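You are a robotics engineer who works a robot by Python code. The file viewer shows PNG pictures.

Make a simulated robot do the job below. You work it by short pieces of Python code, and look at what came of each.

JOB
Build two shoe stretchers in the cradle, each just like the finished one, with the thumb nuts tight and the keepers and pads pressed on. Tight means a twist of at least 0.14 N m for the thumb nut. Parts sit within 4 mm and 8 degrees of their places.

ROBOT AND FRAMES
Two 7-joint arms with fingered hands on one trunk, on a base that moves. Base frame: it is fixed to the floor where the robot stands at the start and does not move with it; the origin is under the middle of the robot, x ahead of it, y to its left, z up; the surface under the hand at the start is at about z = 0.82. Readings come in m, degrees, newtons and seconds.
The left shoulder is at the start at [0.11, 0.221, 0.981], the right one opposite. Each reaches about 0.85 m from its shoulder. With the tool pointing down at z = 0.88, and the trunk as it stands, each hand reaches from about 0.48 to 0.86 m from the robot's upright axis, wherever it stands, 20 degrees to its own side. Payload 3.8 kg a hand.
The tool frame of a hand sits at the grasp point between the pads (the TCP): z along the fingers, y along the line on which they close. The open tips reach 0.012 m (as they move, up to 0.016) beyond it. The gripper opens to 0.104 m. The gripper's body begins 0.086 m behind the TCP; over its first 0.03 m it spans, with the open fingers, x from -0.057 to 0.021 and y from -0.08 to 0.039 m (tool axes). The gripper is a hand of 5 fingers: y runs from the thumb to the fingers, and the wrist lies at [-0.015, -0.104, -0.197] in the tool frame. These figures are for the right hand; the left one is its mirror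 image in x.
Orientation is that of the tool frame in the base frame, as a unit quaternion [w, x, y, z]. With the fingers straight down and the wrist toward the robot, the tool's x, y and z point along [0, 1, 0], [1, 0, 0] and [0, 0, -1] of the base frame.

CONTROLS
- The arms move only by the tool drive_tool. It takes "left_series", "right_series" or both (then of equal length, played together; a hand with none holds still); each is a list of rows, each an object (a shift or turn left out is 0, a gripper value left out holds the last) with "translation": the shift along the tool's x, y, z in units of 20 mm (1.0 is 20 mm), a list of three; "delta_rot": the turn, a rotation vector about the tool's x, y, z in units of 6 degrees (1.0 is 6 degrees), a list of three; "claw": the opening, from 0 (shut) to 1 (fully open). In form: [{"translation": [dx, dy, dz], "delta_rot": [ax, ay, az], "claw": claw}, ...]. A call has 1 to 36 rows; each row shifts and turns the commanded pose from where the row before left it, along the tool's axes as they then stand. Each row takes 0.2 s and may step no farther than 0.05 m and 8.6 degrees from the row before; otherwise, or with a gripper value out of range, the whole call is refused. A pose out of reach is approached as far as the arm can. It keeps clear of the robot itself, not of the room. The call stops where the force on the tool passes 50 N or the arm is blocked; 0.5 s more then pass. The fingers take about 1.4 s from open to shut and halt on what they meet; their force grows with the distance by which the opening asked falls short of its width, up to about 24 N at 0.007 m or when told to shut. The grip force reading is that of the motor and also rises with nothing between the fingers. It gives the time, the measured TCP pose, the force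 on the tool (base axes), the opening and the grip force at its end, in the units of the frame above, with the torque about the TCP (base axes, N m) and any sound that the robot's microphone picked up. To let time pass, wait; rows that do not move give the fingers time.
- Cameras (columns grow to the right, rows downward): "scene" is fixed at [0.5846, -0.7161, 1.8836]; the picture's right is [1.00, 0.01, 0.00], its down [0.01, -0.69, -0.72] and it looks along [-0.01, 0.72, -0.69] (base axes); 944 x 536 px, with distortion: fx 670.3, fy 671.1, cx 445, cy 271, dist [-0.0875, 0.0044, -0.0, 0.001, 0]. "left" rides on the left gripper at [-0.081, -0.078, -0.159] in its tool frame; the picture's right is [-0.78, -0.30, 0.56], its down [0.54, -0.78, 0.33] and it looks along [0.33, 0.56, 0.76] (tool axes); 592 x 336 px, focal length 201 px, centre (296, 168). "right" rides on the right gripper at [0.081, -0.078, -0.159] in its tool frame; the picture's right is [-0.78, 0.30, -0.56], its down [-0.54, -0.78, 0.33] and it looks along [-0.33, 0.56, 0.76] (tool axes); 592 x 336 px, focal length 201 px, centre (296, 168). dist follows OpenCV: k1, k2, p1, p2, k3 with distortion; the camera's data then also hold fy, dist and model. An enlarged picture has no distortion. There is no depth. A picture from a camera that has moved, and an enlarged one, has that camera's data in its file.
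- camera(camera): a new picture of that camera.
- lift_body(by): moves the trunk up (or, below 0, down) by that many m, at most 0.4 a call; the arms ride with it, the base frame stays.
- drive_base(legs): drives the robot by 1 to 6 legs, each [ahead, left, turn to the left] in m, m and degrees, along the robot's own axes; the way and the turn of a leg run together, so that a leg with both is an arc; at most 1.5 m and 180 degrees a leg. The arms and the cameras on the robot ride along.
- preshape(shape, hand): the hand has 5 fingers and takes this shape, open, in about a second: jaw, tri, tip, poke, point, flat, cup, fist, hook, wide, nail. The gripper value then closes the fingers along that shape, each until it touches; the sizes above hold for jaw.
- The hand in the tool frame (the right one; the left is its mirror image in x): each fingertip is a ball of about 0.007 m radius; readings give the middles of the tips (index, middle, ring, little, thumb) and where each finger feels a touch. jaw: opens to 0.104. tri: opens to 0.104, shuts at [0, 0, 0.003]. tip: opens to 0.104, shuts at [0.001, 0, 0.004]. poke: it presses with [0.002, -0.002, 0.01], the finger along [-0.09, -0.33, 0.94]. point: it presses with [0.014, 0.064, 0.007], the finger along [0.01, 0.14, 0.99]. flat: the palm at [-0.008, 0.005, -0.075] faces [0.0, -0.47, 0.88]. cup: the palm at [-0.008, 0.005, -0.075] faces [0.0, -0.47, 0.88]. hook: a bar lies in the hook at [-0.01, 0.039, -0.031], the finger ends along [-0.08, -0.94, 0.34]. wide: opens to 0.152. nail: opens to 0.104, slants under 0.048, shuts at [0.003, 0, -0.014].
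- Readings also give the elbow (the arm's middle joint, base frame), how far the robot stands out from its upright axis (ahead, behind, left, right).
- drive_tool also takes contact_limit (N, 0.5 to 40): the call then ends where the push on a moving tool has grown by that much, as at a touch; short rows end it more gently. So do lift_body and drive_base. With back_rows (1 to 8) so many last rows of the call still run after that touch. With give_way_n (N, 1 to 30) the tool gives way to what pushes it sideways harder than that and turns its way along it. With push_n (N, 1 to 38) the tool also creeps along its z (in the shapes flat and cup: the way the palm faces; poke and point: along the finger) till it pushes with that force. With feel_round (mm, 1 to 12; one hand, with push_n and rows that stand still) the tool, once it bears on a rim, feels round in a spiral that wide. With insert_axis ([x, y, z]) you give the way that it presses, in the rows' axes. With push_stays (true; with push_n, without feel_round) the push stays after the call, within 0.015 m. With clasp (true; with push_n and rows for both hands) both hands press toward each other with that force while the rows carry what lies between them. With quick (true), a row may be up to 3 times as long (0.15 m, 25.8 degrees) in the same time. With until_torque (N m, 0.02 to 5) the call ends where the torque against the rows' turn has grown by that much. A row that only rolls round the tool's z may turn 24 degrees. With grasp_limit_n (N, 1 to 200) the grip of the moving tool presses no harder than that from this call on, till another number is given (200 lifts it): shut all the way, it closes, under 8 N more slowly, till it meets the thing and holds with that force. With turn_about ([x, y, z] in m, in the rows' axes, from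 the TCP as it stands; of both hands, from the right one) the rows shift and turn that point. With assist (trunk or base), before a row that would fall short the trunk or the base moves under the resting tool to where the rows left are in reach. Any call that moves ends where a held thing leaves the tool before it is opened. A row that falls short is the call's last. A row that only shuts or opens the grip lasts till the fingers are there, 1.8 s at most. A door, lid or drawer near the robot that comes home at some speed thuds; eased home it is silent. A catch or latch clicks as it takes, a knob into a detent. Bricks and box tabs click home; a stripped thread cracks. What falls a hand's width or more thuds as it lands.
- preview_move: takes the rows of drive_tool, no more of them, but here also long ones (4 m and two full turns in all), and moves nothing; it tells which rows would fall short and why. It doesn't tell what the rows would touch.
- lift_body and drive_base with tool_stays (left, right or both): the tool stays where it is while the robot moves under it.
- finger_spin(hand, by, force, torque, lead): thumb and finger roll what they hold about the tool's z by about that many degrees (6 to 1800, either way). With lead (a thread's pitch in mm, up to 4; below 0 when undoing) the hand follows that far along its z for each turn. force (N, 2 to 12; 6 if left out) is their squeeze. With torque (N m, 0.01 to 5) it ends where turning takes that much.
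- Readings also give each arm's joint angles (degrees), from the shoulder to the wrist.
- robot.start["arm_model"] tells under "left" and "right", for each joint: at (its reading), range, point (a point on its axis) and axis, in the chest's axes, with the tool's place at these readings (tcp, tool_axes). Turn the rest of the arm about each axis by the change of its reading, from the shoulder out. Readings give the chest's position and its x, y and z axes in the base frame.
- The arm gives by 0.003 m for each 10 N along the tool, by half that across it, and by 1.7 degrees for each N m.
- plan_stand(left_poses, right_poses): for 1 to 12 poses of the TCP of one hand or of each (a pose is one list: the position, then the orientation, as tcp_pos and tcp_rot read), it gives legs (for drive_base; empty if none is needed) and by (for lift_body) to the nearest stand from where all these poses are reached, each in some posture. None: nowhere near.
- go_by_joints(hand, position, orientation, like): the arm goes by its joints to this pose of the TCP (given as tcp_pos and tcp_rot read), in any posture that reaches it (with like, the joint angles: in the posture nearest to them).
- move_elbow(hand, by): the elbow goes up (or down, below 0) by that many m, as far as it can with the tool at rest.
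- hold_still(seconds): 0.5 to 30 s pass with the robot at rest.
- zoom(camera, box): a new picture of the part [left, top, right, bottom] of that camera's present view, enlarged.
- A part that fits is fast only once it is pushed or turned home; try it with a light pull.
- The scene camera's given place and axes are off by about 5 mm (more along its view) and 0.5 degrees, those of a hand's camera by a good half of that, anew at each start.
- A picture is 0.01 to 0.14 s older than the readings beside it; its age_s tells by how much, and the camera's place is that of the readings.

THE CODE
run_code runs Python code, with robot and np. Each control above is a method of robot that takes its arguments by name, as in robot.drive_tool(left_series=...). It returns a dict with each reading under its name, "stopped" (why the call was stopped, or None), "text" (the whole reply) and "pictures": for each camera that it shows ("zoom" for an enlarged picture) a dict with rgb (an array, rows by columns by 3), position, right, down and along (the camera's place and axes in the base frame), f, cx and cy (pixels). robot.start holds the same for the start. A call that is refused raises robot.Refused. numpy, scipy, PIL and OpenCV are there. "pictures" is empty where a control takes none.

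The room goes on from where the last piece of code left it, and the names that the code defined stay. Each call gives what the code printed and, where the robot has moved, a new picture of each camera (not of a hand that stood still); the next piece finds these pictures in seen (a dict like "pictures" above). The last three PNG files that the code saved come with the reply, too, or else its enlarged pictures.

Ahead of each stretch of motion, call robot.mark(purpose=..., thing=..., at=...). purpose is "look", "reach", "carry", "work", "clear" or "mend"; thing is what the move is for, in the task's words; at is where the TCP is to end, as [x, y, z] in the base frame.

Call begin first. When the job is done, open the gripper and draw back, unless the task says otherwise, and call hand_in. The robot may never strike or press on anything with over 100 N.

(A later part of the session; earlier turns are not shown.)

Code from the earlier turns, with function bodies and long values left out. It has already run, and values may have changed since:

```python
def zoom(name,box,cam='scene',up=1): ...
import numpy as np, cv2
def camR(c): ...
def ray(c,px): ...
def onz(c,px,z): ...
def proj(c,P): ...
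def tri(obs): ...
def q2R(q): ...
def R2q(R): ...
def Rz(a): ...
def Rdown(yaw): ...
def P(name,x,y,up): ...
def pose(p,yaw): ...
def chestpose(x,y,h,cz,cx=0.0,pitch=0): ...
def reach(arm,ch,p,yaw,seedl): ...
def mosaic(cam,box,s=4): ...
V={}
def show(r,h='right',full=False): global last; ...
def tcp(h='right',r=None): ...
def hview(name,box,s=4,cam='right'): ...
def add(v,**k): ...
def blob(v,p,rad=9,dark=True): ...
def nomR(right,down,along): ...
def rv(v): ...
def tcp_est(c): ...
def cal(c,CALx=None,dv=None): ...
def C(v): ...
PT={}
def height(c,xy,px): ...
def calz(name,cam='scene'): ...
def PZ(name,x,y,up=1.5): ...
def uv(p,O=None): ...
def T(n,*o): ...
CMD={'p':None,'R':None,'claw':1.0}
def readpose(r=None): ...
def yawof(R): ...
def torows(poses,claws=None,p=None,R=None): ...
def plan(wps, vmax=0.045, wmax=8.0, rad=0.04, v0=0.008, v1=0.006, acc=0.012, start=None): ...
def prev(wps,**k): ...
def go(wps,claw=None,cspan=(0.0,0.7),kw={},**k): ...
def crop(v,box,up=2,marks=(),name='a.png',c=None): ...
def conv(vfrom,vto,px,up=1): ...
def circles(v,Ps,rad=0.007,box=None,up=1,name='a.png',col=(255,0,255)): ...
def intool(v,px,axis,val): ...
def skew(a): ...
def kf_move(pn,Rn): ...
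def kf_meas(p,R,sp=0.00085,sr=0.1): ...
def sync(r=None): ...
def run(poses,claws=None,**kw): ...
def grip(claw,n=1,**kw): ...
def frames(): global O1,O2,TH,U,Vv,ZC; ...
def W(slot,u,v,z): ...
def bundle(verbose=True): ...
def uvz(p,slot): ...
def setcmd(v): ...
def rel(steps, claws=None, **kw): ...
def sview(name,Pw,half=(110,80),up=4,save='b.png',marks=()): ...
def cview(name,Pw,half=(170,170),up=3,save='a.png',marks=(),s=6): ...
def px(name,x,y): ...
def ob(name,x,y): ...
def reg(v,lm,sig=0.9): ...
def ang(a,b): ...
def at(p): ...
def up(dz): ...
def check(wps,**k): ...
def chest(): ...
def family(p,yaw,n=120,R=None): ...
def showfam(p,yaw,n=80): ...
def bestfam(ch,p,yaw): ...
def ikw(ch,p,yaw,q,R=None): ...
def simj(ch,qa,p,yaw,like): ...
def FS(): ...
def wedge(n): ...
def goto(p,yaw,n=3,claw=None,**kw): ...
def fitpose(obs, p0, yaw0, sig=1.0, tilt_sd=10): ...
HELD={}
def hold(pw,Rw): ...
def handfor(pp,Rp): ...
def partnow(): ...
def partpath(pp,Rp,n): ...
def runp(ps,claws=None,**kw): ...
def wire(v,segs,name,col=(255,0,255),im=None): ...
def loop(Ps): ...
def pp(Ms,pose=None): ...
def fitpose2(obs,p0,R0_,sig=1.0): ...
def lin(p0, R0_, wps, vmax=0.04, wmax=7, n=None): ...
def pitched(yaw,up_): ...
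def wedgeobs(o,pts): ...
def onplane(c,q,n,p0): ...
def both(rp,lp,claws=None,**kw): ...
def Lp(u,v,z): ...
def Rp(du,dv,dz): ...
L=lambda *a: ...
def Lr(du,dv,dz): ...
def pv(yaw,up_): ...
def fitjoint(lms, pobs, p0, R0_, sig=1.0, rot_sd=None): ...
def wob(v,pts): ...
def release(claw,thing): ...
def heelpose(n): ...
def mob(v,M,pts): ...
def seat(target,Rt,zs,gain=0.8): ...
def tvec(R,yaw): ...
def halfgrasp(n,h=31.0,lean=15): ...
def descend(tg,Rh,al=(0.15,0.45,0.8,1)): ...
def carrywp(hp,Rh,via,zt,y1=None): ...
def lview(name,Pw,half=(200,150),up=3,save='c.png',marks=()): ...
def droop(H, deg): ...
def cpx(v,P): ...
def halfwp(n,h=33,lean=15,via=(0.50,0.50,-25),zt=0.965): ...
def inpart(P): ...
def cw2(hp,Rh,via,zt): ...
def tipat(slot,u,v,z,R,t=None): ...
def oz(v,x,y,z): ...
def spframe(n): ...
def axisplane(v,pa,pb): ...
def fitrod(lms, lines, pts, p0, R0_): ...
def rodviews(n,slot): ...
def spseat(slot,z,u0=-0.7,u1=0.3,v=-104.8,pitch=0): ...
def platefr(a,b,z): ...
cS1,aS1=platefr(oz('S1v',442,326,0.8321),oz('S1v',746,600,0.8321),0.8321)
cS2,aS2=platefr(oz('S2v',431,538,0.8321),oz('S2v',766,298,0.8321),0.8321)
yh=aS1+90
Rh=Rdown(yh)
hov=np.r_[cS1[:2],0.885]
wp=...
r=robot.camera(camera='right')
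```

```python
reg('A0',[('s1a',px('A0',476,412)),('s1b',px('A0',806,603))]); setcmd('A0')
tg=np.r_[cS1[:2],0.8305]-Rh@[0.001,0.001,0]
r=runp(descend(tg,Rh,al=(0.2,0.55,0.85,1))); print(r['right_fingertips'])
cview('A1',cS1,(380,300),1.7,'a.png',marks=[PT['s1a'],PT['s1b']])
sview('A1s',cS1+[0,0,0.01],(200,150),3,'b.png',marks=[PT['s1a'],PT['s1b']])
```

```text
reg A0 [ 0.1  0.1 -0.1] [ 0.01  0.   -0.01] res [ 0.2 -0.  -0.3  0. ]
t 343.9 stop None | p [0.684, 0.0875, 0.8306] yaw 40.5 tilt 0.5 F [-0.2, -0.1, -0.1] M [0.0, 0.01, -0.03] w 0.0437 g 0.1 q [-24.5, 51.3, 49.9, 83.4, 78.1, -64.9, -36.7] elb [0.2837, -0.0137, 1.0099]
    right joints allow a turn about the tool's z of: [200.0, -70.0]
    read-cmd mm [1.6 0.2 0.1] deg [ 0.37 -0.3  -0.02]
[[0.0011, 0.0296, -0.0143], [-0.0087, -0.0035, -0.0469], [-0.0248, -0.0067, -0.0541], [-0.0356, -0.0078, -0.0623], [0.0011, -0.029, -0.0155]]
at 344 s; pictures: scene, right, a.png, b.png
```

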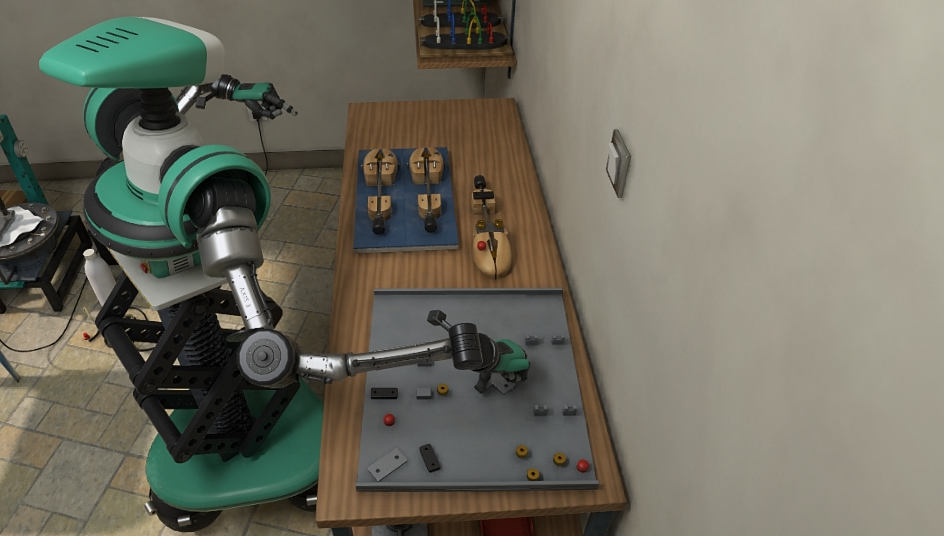

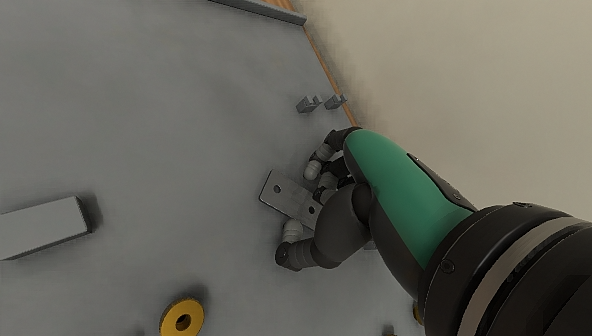

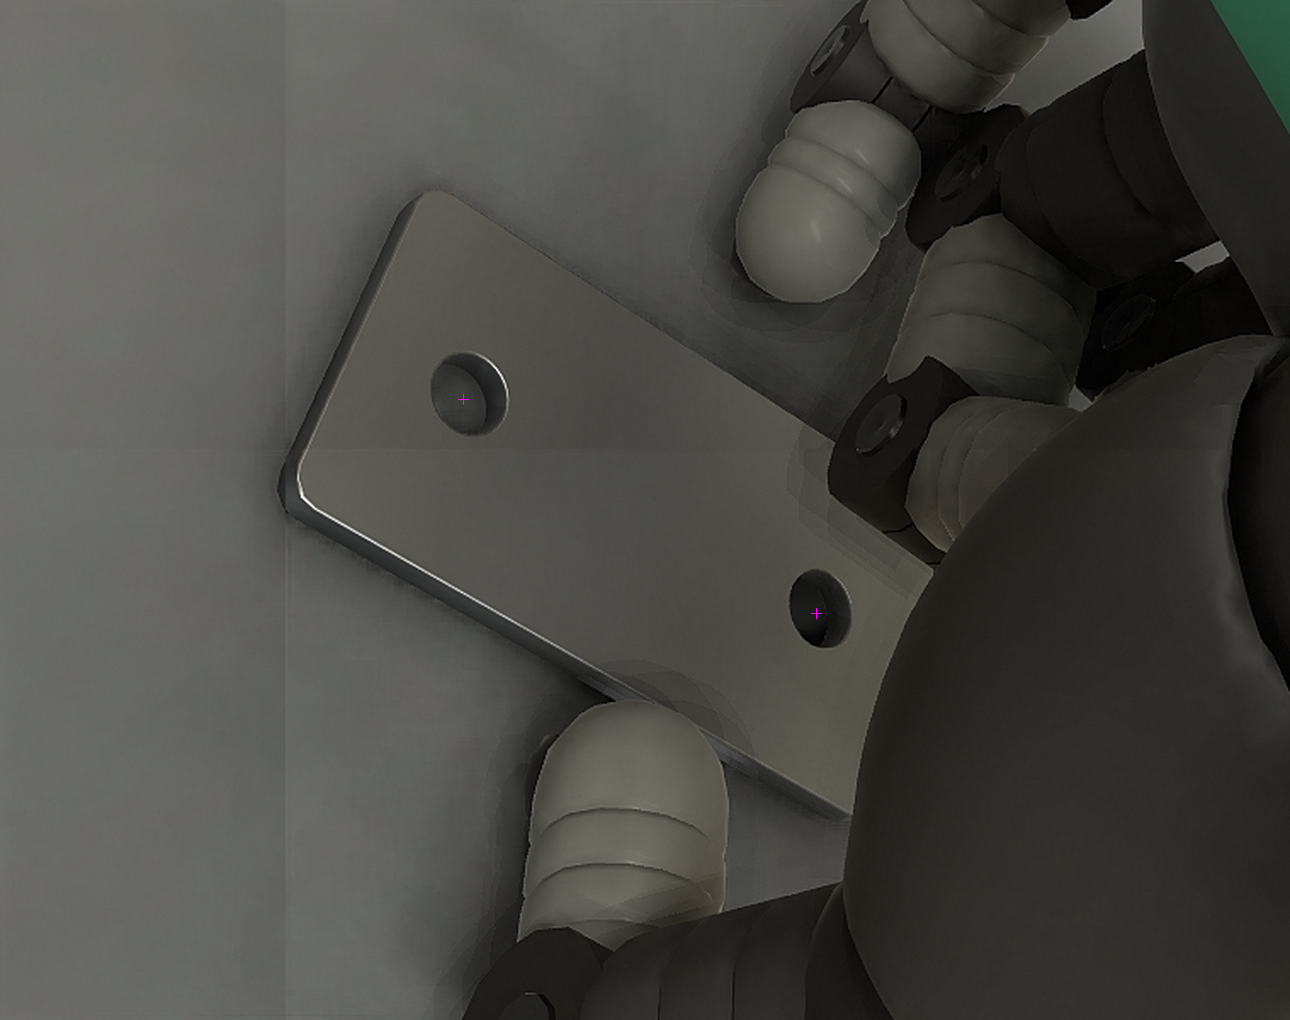

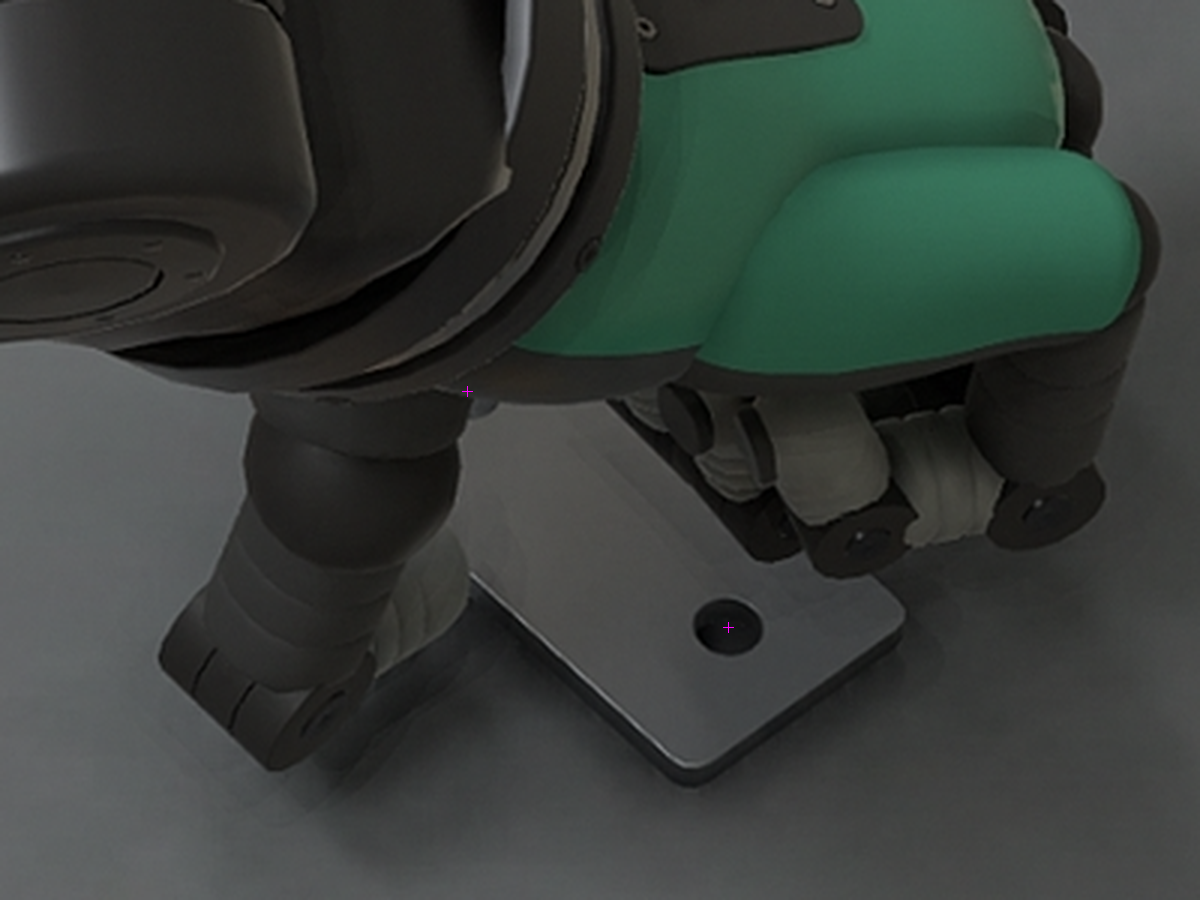

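```python
r=robot.drive_tool(right_series=[{} for _ in range(5)],push_n=3); show(r); print(r['right_fingertips']); sync(r)
if 'right_touch' in r:
    r=robot.drive_tool(right_series=[{'claw':0.0},{}],push_n=3,grasp_limit_n=5); show(r); print(r['right_fingertips']); sync(r); CMD['claw']=0
cview('A2',cS1,(380,300),1.7,'a.png',marks=[PT['s1a'],PT['s1b']])
sview('A2s',cS1+[0,0,0.01],(200,150),3,'b.png',marks=[PT['s1a'],PT['s1b']])
```

```text
t 345.2 stop None | p [0.6833, 0.0881, 0.8248] yaw 40.5 tilt 0.5 F [-0.2, 0.6, -0.2] M [-0.01, 0.01, 0.02] w 0.0437 g 0.0 q [-24.1, 51.1, 49.1, 82.9, 78.1, -64.3, -37.2] elb [0.2834, -0.0089, 1.0043]
    left_mean force: [0.09, 0.03, -0.05]
    right_mean force: [0.27, 0.11, -0.15]
    right joints allow a turn about the tool's z of: [200.0, -70.0]
[[0.0011, 0.0296, -0.0143], [-0.0087, -0.0035, -0.0469], [-0.0248, -0.0067, -0.0541], [-0.0356, -0.0078, -0.0623], [0.0011, -0.029, -0.0155]]
at 345 s; pictures: scene, right, a.png, b.png
```

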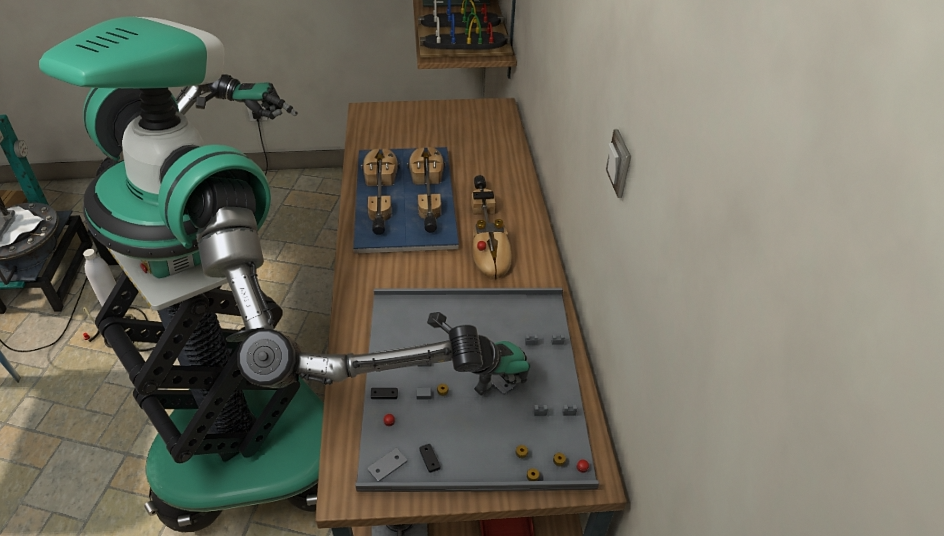

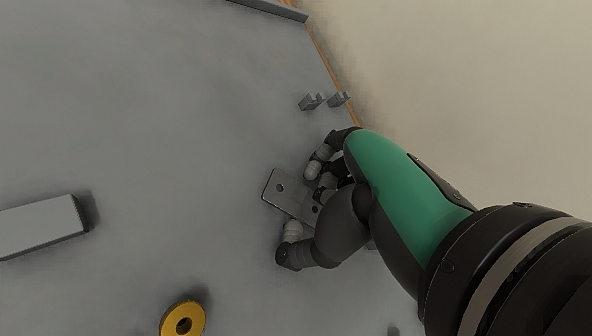

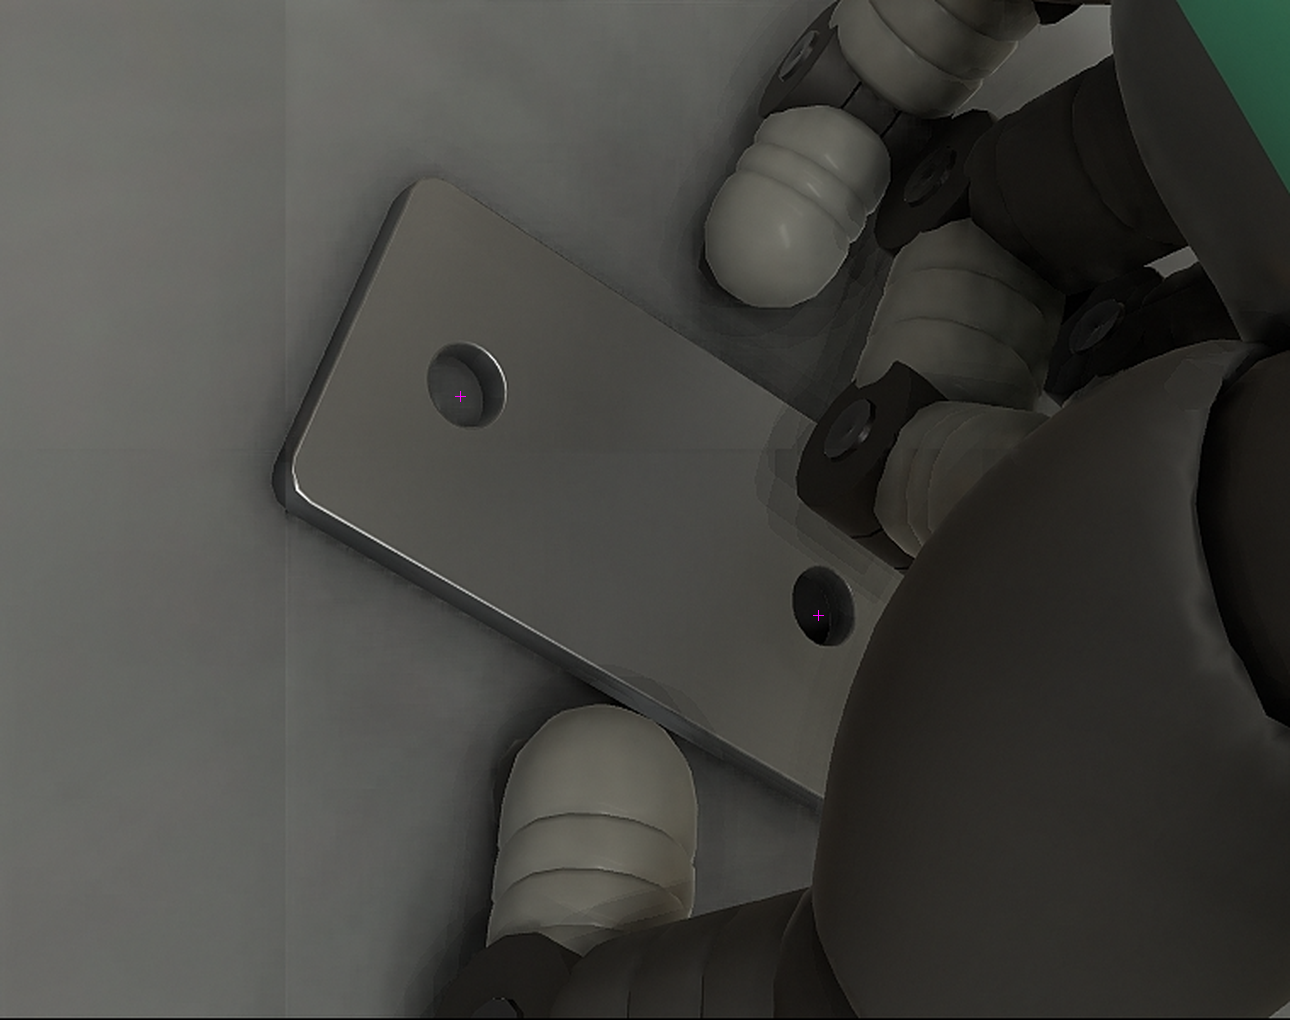

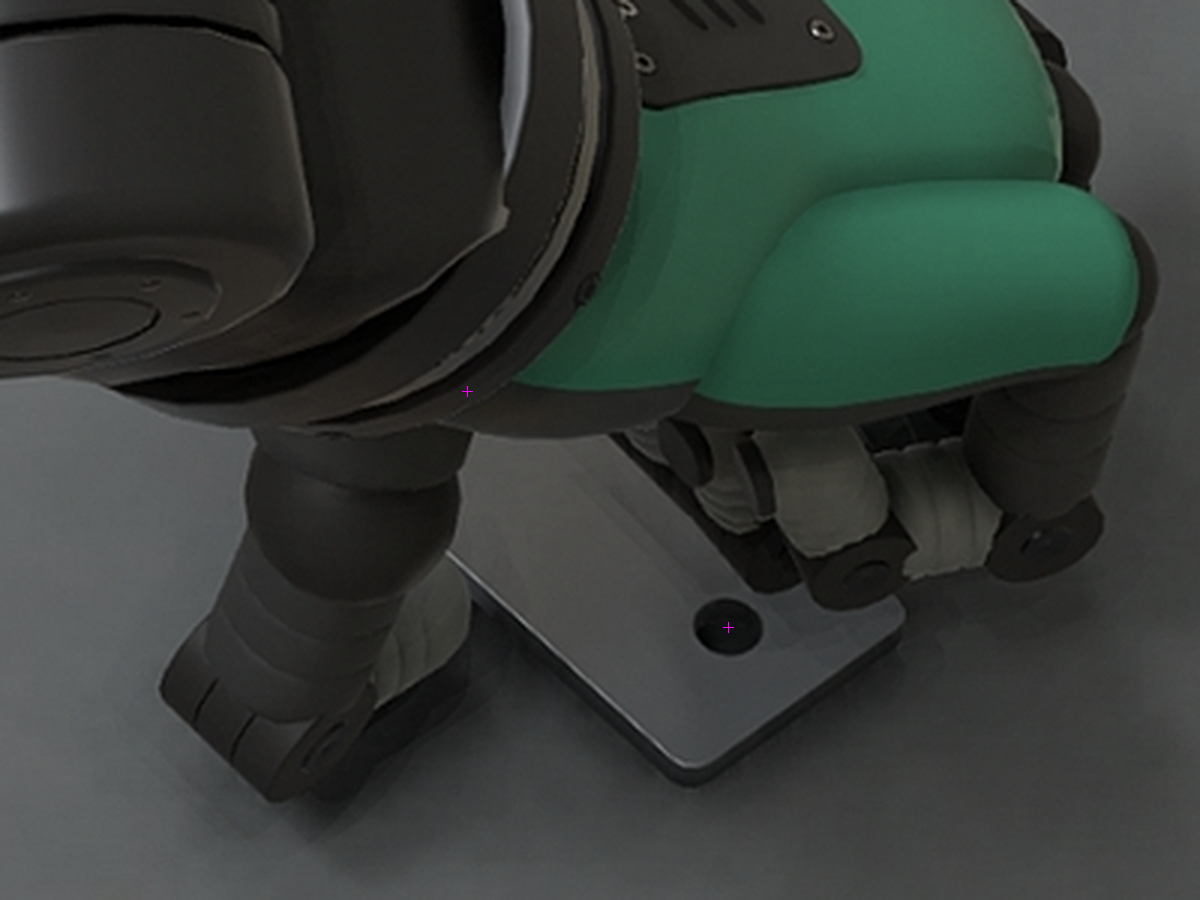

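```python
r=robot.drive_tool(right_series=[{} for _ in range(6)],push_n=3); show(r); print(r['right_fingertips']); sync(r)
if 'right_touch' in r or r['right_force'][2]>1.5:
    r=robot.drive_tool(right_series=[{'claw':0.0},{}],push_n=3,grasp_limit_n=5); show(r); print(r['right_fingertips']); sync(r); CMD['claw']=0
cview('A2',cS1,(380,300),1.7,'a.png',marks=[PT['s1a'],PT['s1b']])
sview('A2s',cS1+[0,0,0.01],(200,150),3,'b.png',marks=[PT['s1a'],PT['s1b']])
```

```text
t 346.7 stop None | p [0.6842, 0.0864, 0.8209] yaw 40.5 tilt 0.5 F [-0.2, 0.8, 4.5] M [-0.02, 0.05, -0.03] w 0.0436 g 0.0 q [-23.7, 51.1, 48.6, 82.4, 78.0, -63.9, -37.5] elb [0.2854, -0.0072, 1.0056]
    left_mean force: [0.09, 0.19, -0.27]
    right_mean force: [-0.11, -0.32, 2.06]
    right_touch: [[0.0051, 0.0252, -0.0058], -, -, -, [-0.0016, -0.0239, -0.0069]]
    right joints allow a turn about the tool's z of: [200.0, -70.0]
[[0.0011, 0.0296, -0.0143], [-0.0087, -0.0035, -0.0469], [-0.0248, -0.0067, -0.0541], [-0.0356, -0.0078, -0.0623], [0.0006, -0.0298, -0.0148]]
t 347.6 stop None | p [0.6837, 0.0861, 0.8207] yaw 40.5 tilt 0.5 F [0.2, -0.4, 3.0] M [0.03, 0.02, -0.02] w 0.0311 g 5.2 q [-23.8, 51.0, 48.7, 82.5, 78.1, -63.9, -37.5] elb [0.2837, -0.0095, 1.0069]
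    left_mean force: [-0.03, 0.17, 0.48]
    right_mean force: [0.39, 0.12, 2.34]
    right_touch: [[0.0039, 0.0156, -0.0078], -, -, -, [0.0017, -0.0216, -0.0085]]
    right joints allow a turn about the tool's z of: [200.0, -70.0]
[[0.002, 0.022, -0.0133], [-0.0087, -0.0035, -0.0469], [-0.0248, -0.0067, -0.0541], [-0.0356, -0.0078, -0.0623], [0.0024, -0.026, -0.0148]]
at 348 s; pictures: scene, right, a.png, b.png
```

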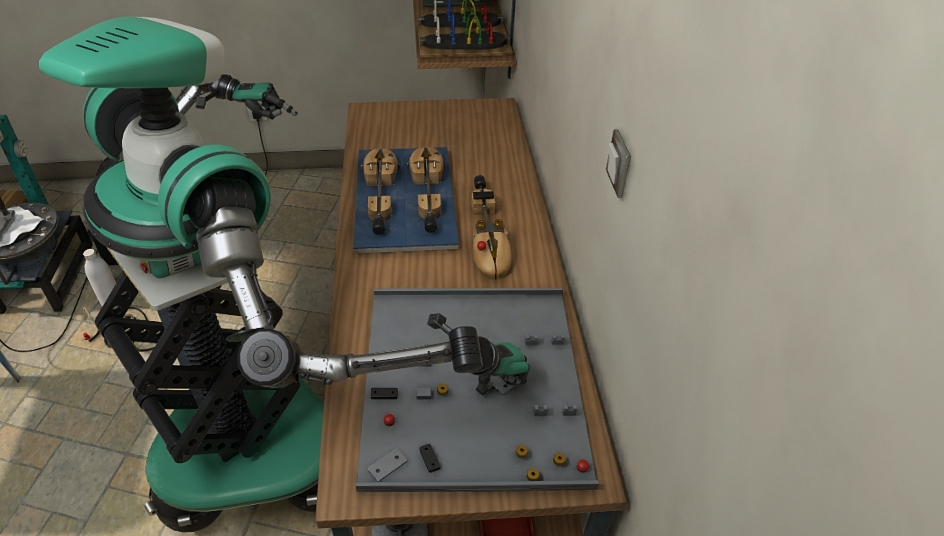

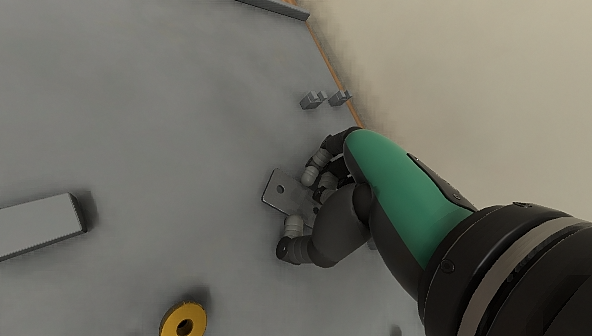

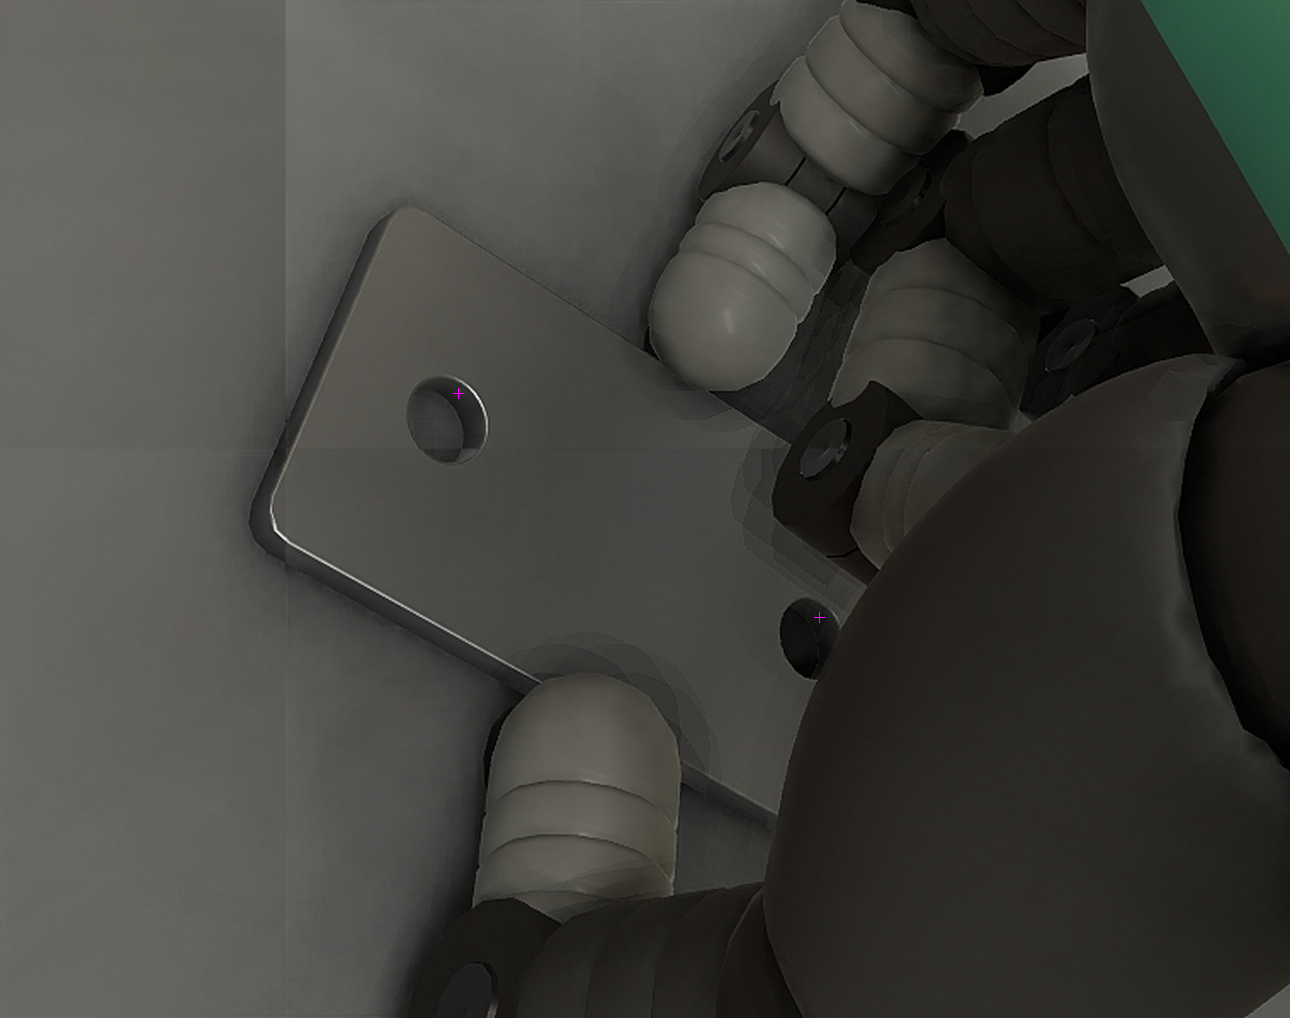

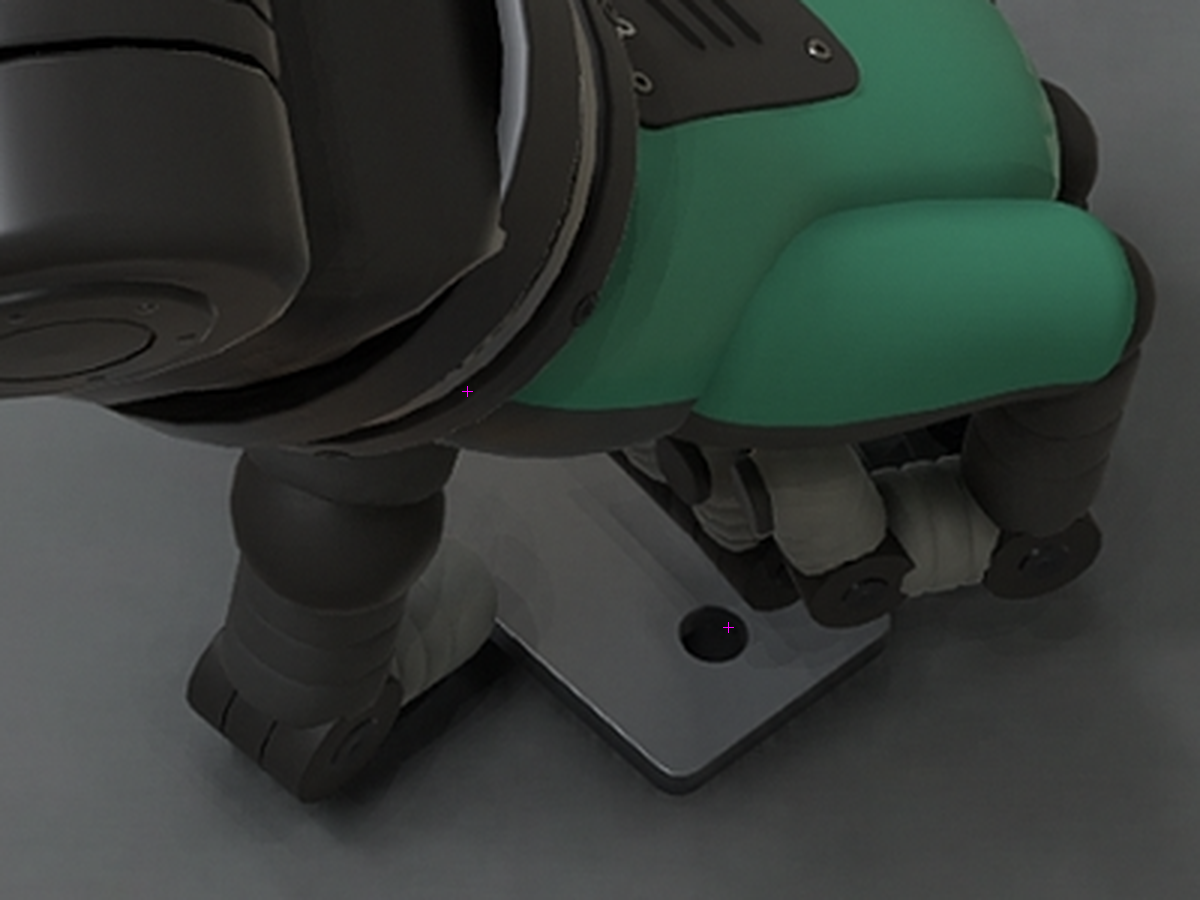

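```python
MT={'a':np.array([-21.,0,0]),'b':np.array([21.,0,0])}
pw,Rw=fitjoint([],[('A2',MT['a'],(447,420)),('A2s',MT['b'],(713,633))],cS1,Rz(aS1),rot_sd=np.array([0.3,0.3,5])); print((pw-cS1)*1000)
setcmd('A2'); hold(pw,Rw); print(HELD['t'])
robot.mark(purpose='carry',thing='strap',at=at(W(2,0,0,0.882)))
p0=CMD['p'].copy(); r=runp([(p0+[0,0,dz],CMD['R']) for dz in(0.005,0.012,0.020,0.028)]); print(r['right_fingertips'])
mk=pp([MT['a'],MT['b']])
cview('A3',partnow()[0],(380,300),1.7,'a.png',marks=mk)
sview('A3s',partnow()[0],(200,150),3,'b.png',marks=mk)
```

```text
res [0. 0.] sd [0.4 0.7 0.9] [0.3 0.3 1.2] dv [array([0., 0., 0.])] rot [ -0.   -0.  -52.6]
[-2.0507 -1.3885  0.2891]
[ 0.0017 -0.0016 -0.0115]
t 348.8 stop None | p [0.6833, 0.0862, 0.8486] yaw 40.5 tilt 0.5 F [0.4, 0.0, -0.1] M [0.0, 0.01, 0.01] w 0.0287 g 5.1 q [-24.8, 52.0, 52.1, 84.7, 78.0, -67.1, -35.4] elb [0.2845, -0.0126, 1.0152]
    right_touch: [[-0.0022, 0.0162, -0.0082], -, -, -, [-0.0024, -0.0181, -0.0076]]
    right joints allow a turn about the tool's z of: [130.0, -70.0]
    read-cmd mm [ 0.4 -0.8 -0.3] deg [-0.   -0.04  0.04]
[[0.002, 0.022, -0.0133], [-0.0082, -0.0024, -0.0566], [-0.026, -0.0053, -0.064], [-0.0363, -0.0059, -0.0686], [0.0019, -0.0221, -0.0146]]
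at 349 s; pictures: scene, right, a.png, b.png
```

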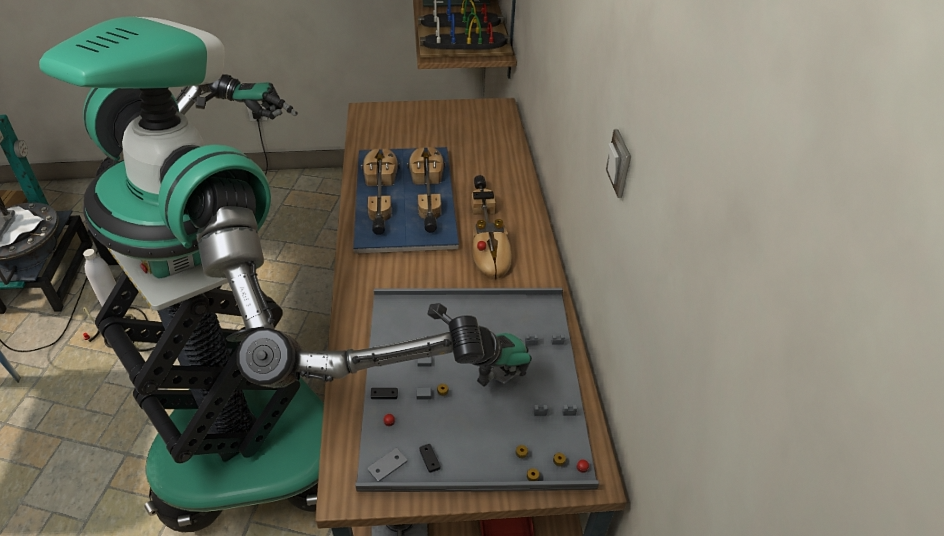

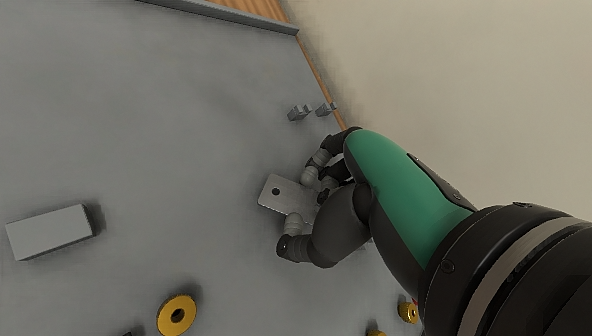

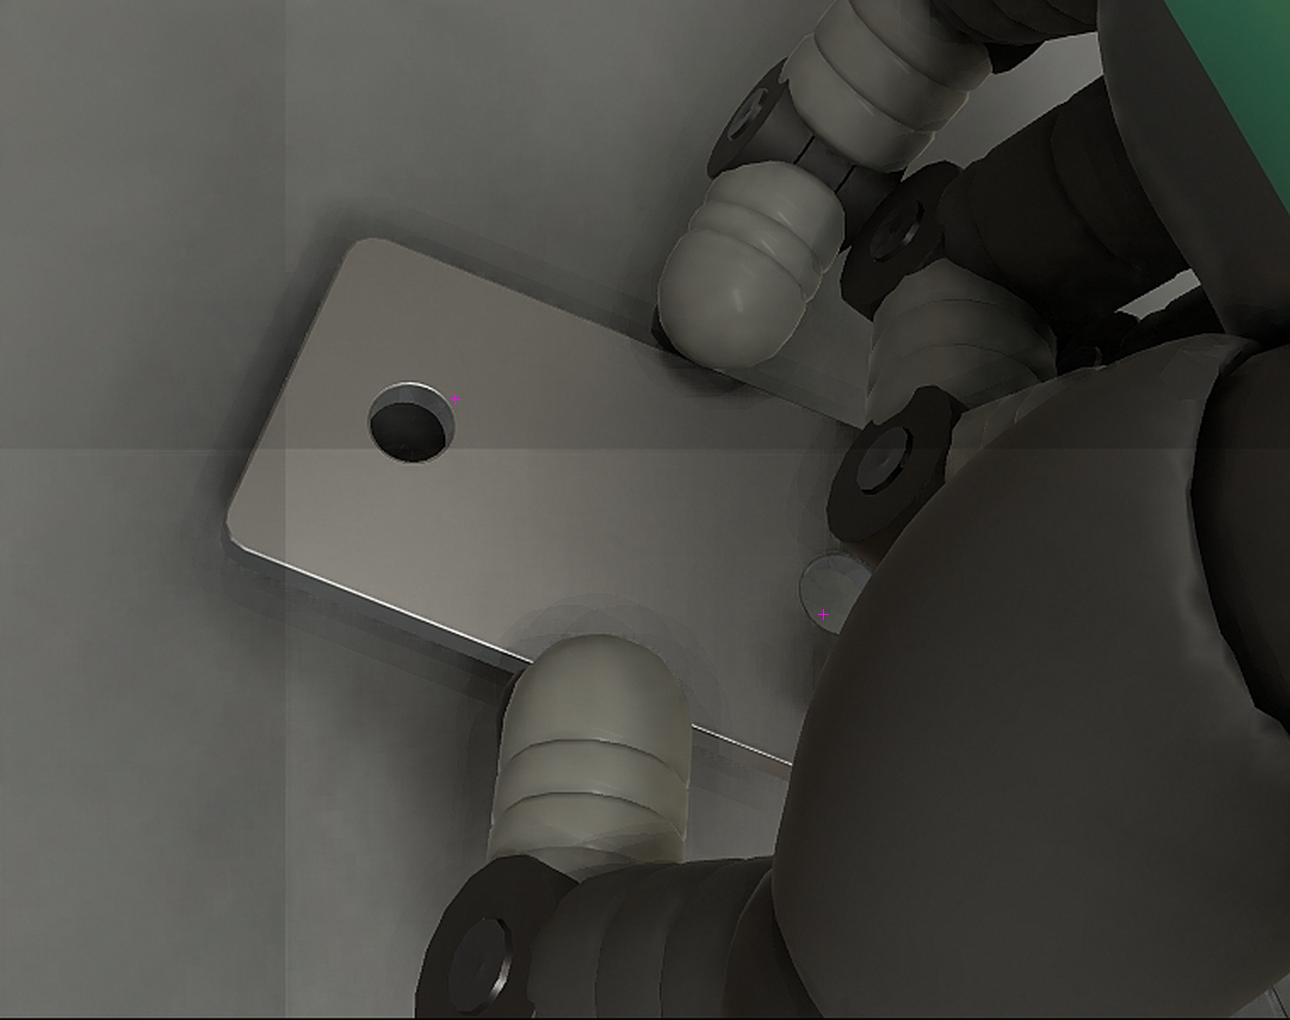

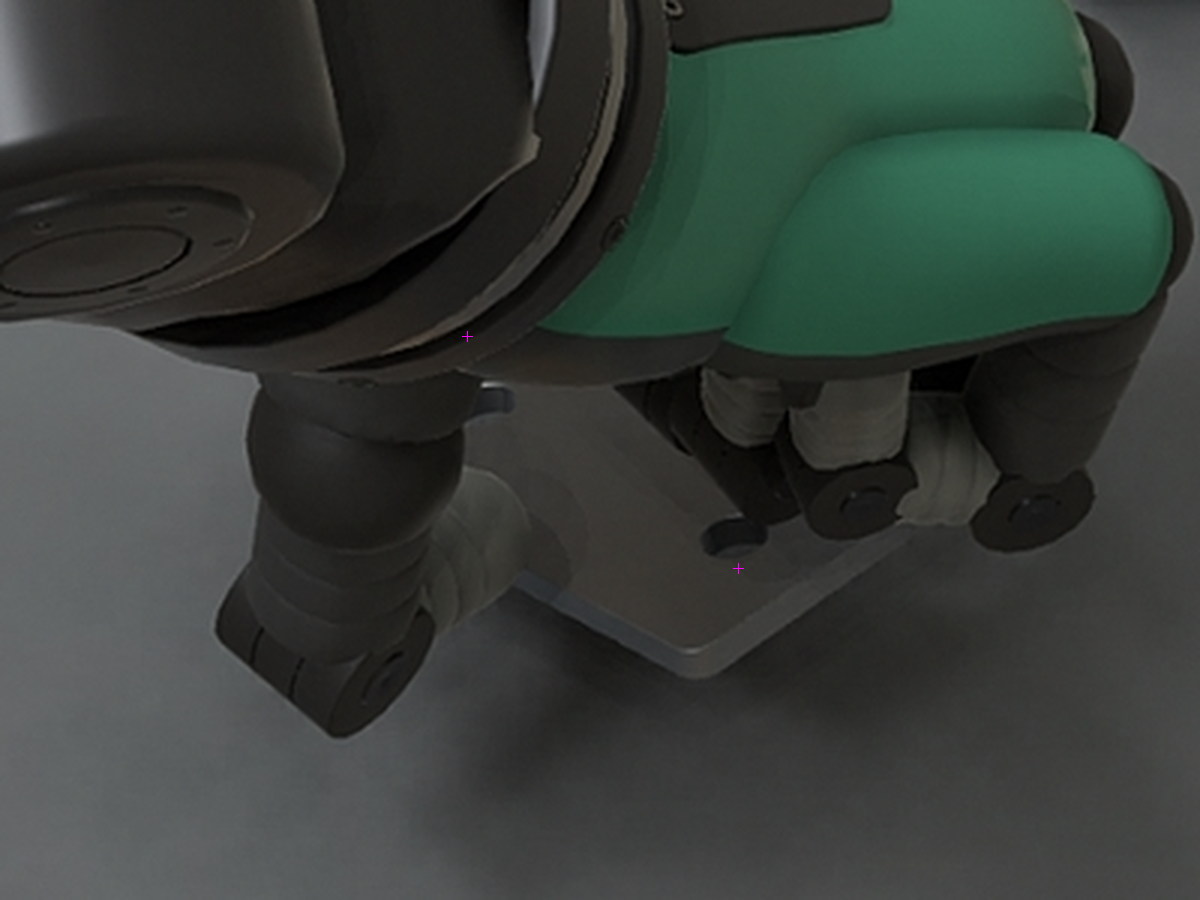

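```python
cq=33-3*(1-0.7071); cw=17-3*(1-0.7071)
pobs=[('A3',MT['a'],(411,422)),('A3',MT['b'],(836,594)),('A3',(-cq,cw,0),(357,240)),('A3',(-cq,-cw,0),(230,537)),('A3s',MT['b'],(735,538)),('A3s',MT['a'],(485,401)),('A3s',(cq,-cw,0),(692,651))]
pw,Rw=fitjoint([],pobs,*partnow()); pT,RT=C('A3')['T']; print('centre top in tool',(RT.T@(pw-pT)*1000).round(1)); print((RT.T@Rw).round(3))
for m in[(33,0,0),(33,17,0),(-33,0,-4),(0,17,0),(0,-17,0)]: print(m,(RT.T@(pw+Rw@np.array(m)/1000-pT)*1000).round(1), (pw+Rw@np.array(m)/1000)[2].round(4))
cview('A3b',pw,(160,160),3.5,'a.png')
```

```text
res [1.8 0.7 1.2 2.1 0.4 1.7 1.4] sd [0.2 0.5 0.7] [0.5 1.  0.3] dv [array([-0.4,  0.3,  0.2])] rot [-10.5 -18.6 -53.2]
centre top in tool [ 1.7 -0.2 -6.9]
[[-0.936 -0.002  0.352]
 [ 0.007  1.     0.024]
 [-0.352  0.025 -0.936]]
(33, 0, 0) [-29.2   0.  -18.5] 0.8676
(33, 17, 0) [-29.2  17.  -18.1] 0.8673
(-33, 0, -4) [31.2 -0.6  8.4] 0.8406
(0, 17, 0) [ 1.7 16.8 -6.5] 0.8557
(0, -17, 0) [  1.7 -17.2  -7.3] 0.8562
at 349 s; pictures: a.png
```

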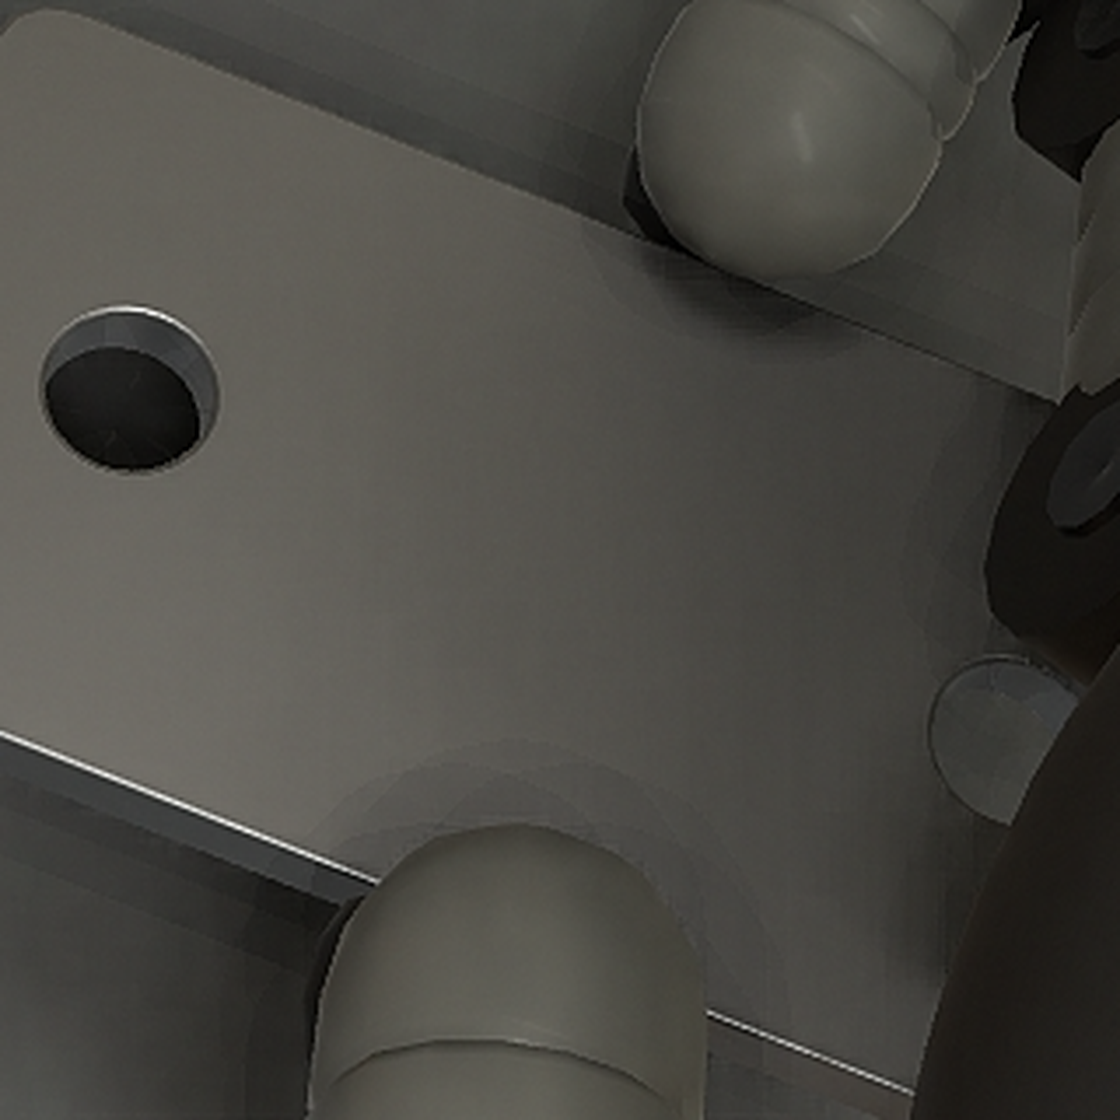

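```python
r=robot.hold_still(seconds=1.5); show(r)
cview('A4',pw,(160,160),3.5,'a.png')
a=V['A3b']['rgb'].astype(np.float32).mean(2); b=V['A4']['rgb'].astype(np.float32).mean(2); print(a.shape,b.shape,V['A3b']['box'],V['A4']['box'])
x,y=px('A3b',130,388); x,y=int(x),int(y); t=a[y-35:y+35,x-35:x+35]; m=cv2.matchTemplate(b[y-55:y+55,x-55:x+55],t,cv2.TM_CCOEFF_NORMED); print(np.array(np.unravel_index(m.argmax(),m.shape))-20,m.max())
```

```text
t 350.3 stop None | p [0.6833, 0.0862, 0.8481] yaw 40.5 tilt 0.5 F [0.2, 0.0, -0.7] M [0.0, -0.02, 0.0] w 0.0287 g 5.5 q [-24.8, 52.0, 52.0, 84.6, 78.0, -67.1, -35.5] elb [0.2845, -0.0126, 1.0152]
    left_mean force: [-0.03, -0.24, 0.03]
    right_mean force: [-0.06, 0.16, -0.68]
    right_touch: [[-0.0019, 0.0162, -0.0082], -, -, -, [-0.0024, -0.0185, -0.007]]
(352, 592) (352, 592) (136, 15, 456, 335) (135, 15, 455, 335)
[ 1 -2] 0.9791849
at 350 s; pictures: scene, a.png
```

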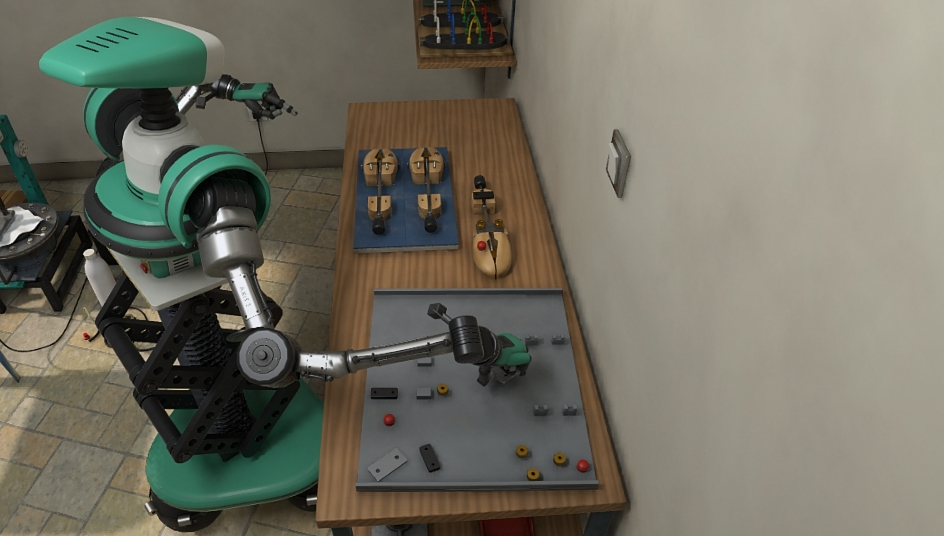

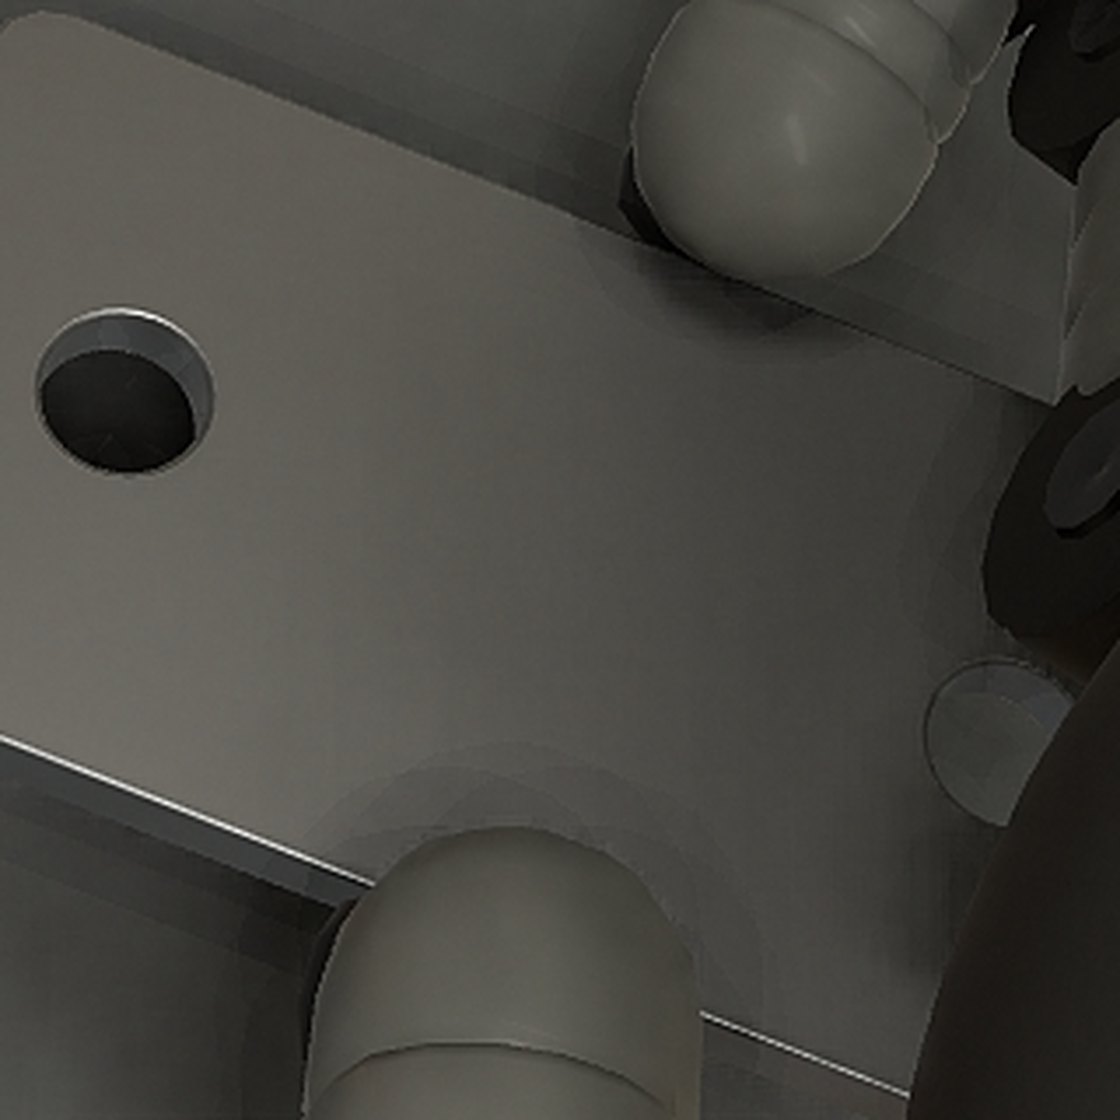

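```python
setcmd('A3'); hold(pw,Rw)
def strapgoal(slot,dz):
    a,b=PT[f't{slot}W'],PT[f't{slot}E']; d=b-a; return np.r_[((a+b)/2)[:2],0.897+0.004+dz],Rz(np.degrees(np.arctan2(d[1],d[0])))
hp,Rh=handfor(*strapgoal(2,0.007)); y1=yawof(Rh); print(hp,y1,Rh[:,2])
wp=cw2(hp,Rh,[(0.63,0.24,0.885,52,0.2),(0.555,0.48,0.912,75,0.7)],0.922); wp[0]=(CMD['p']+[-0.005,0.01,0.018],)+wp[0][1:]; wp[-2]=(np.r_[hp[:2]+[0.002,-0.04],0.922],)+wp[-2][1:]
he,Re=handfor(*strapgoal(2,-0.012))
print(check(wp+[(he,y1,tvec(Re,y1))],vmax=0.028))
```

```text
[0.5218 0.7432 0.9009] 93.6955596926364 [-0.3527 -0.0003 -0.9357]
True
at 350 s; pictures: scene
```

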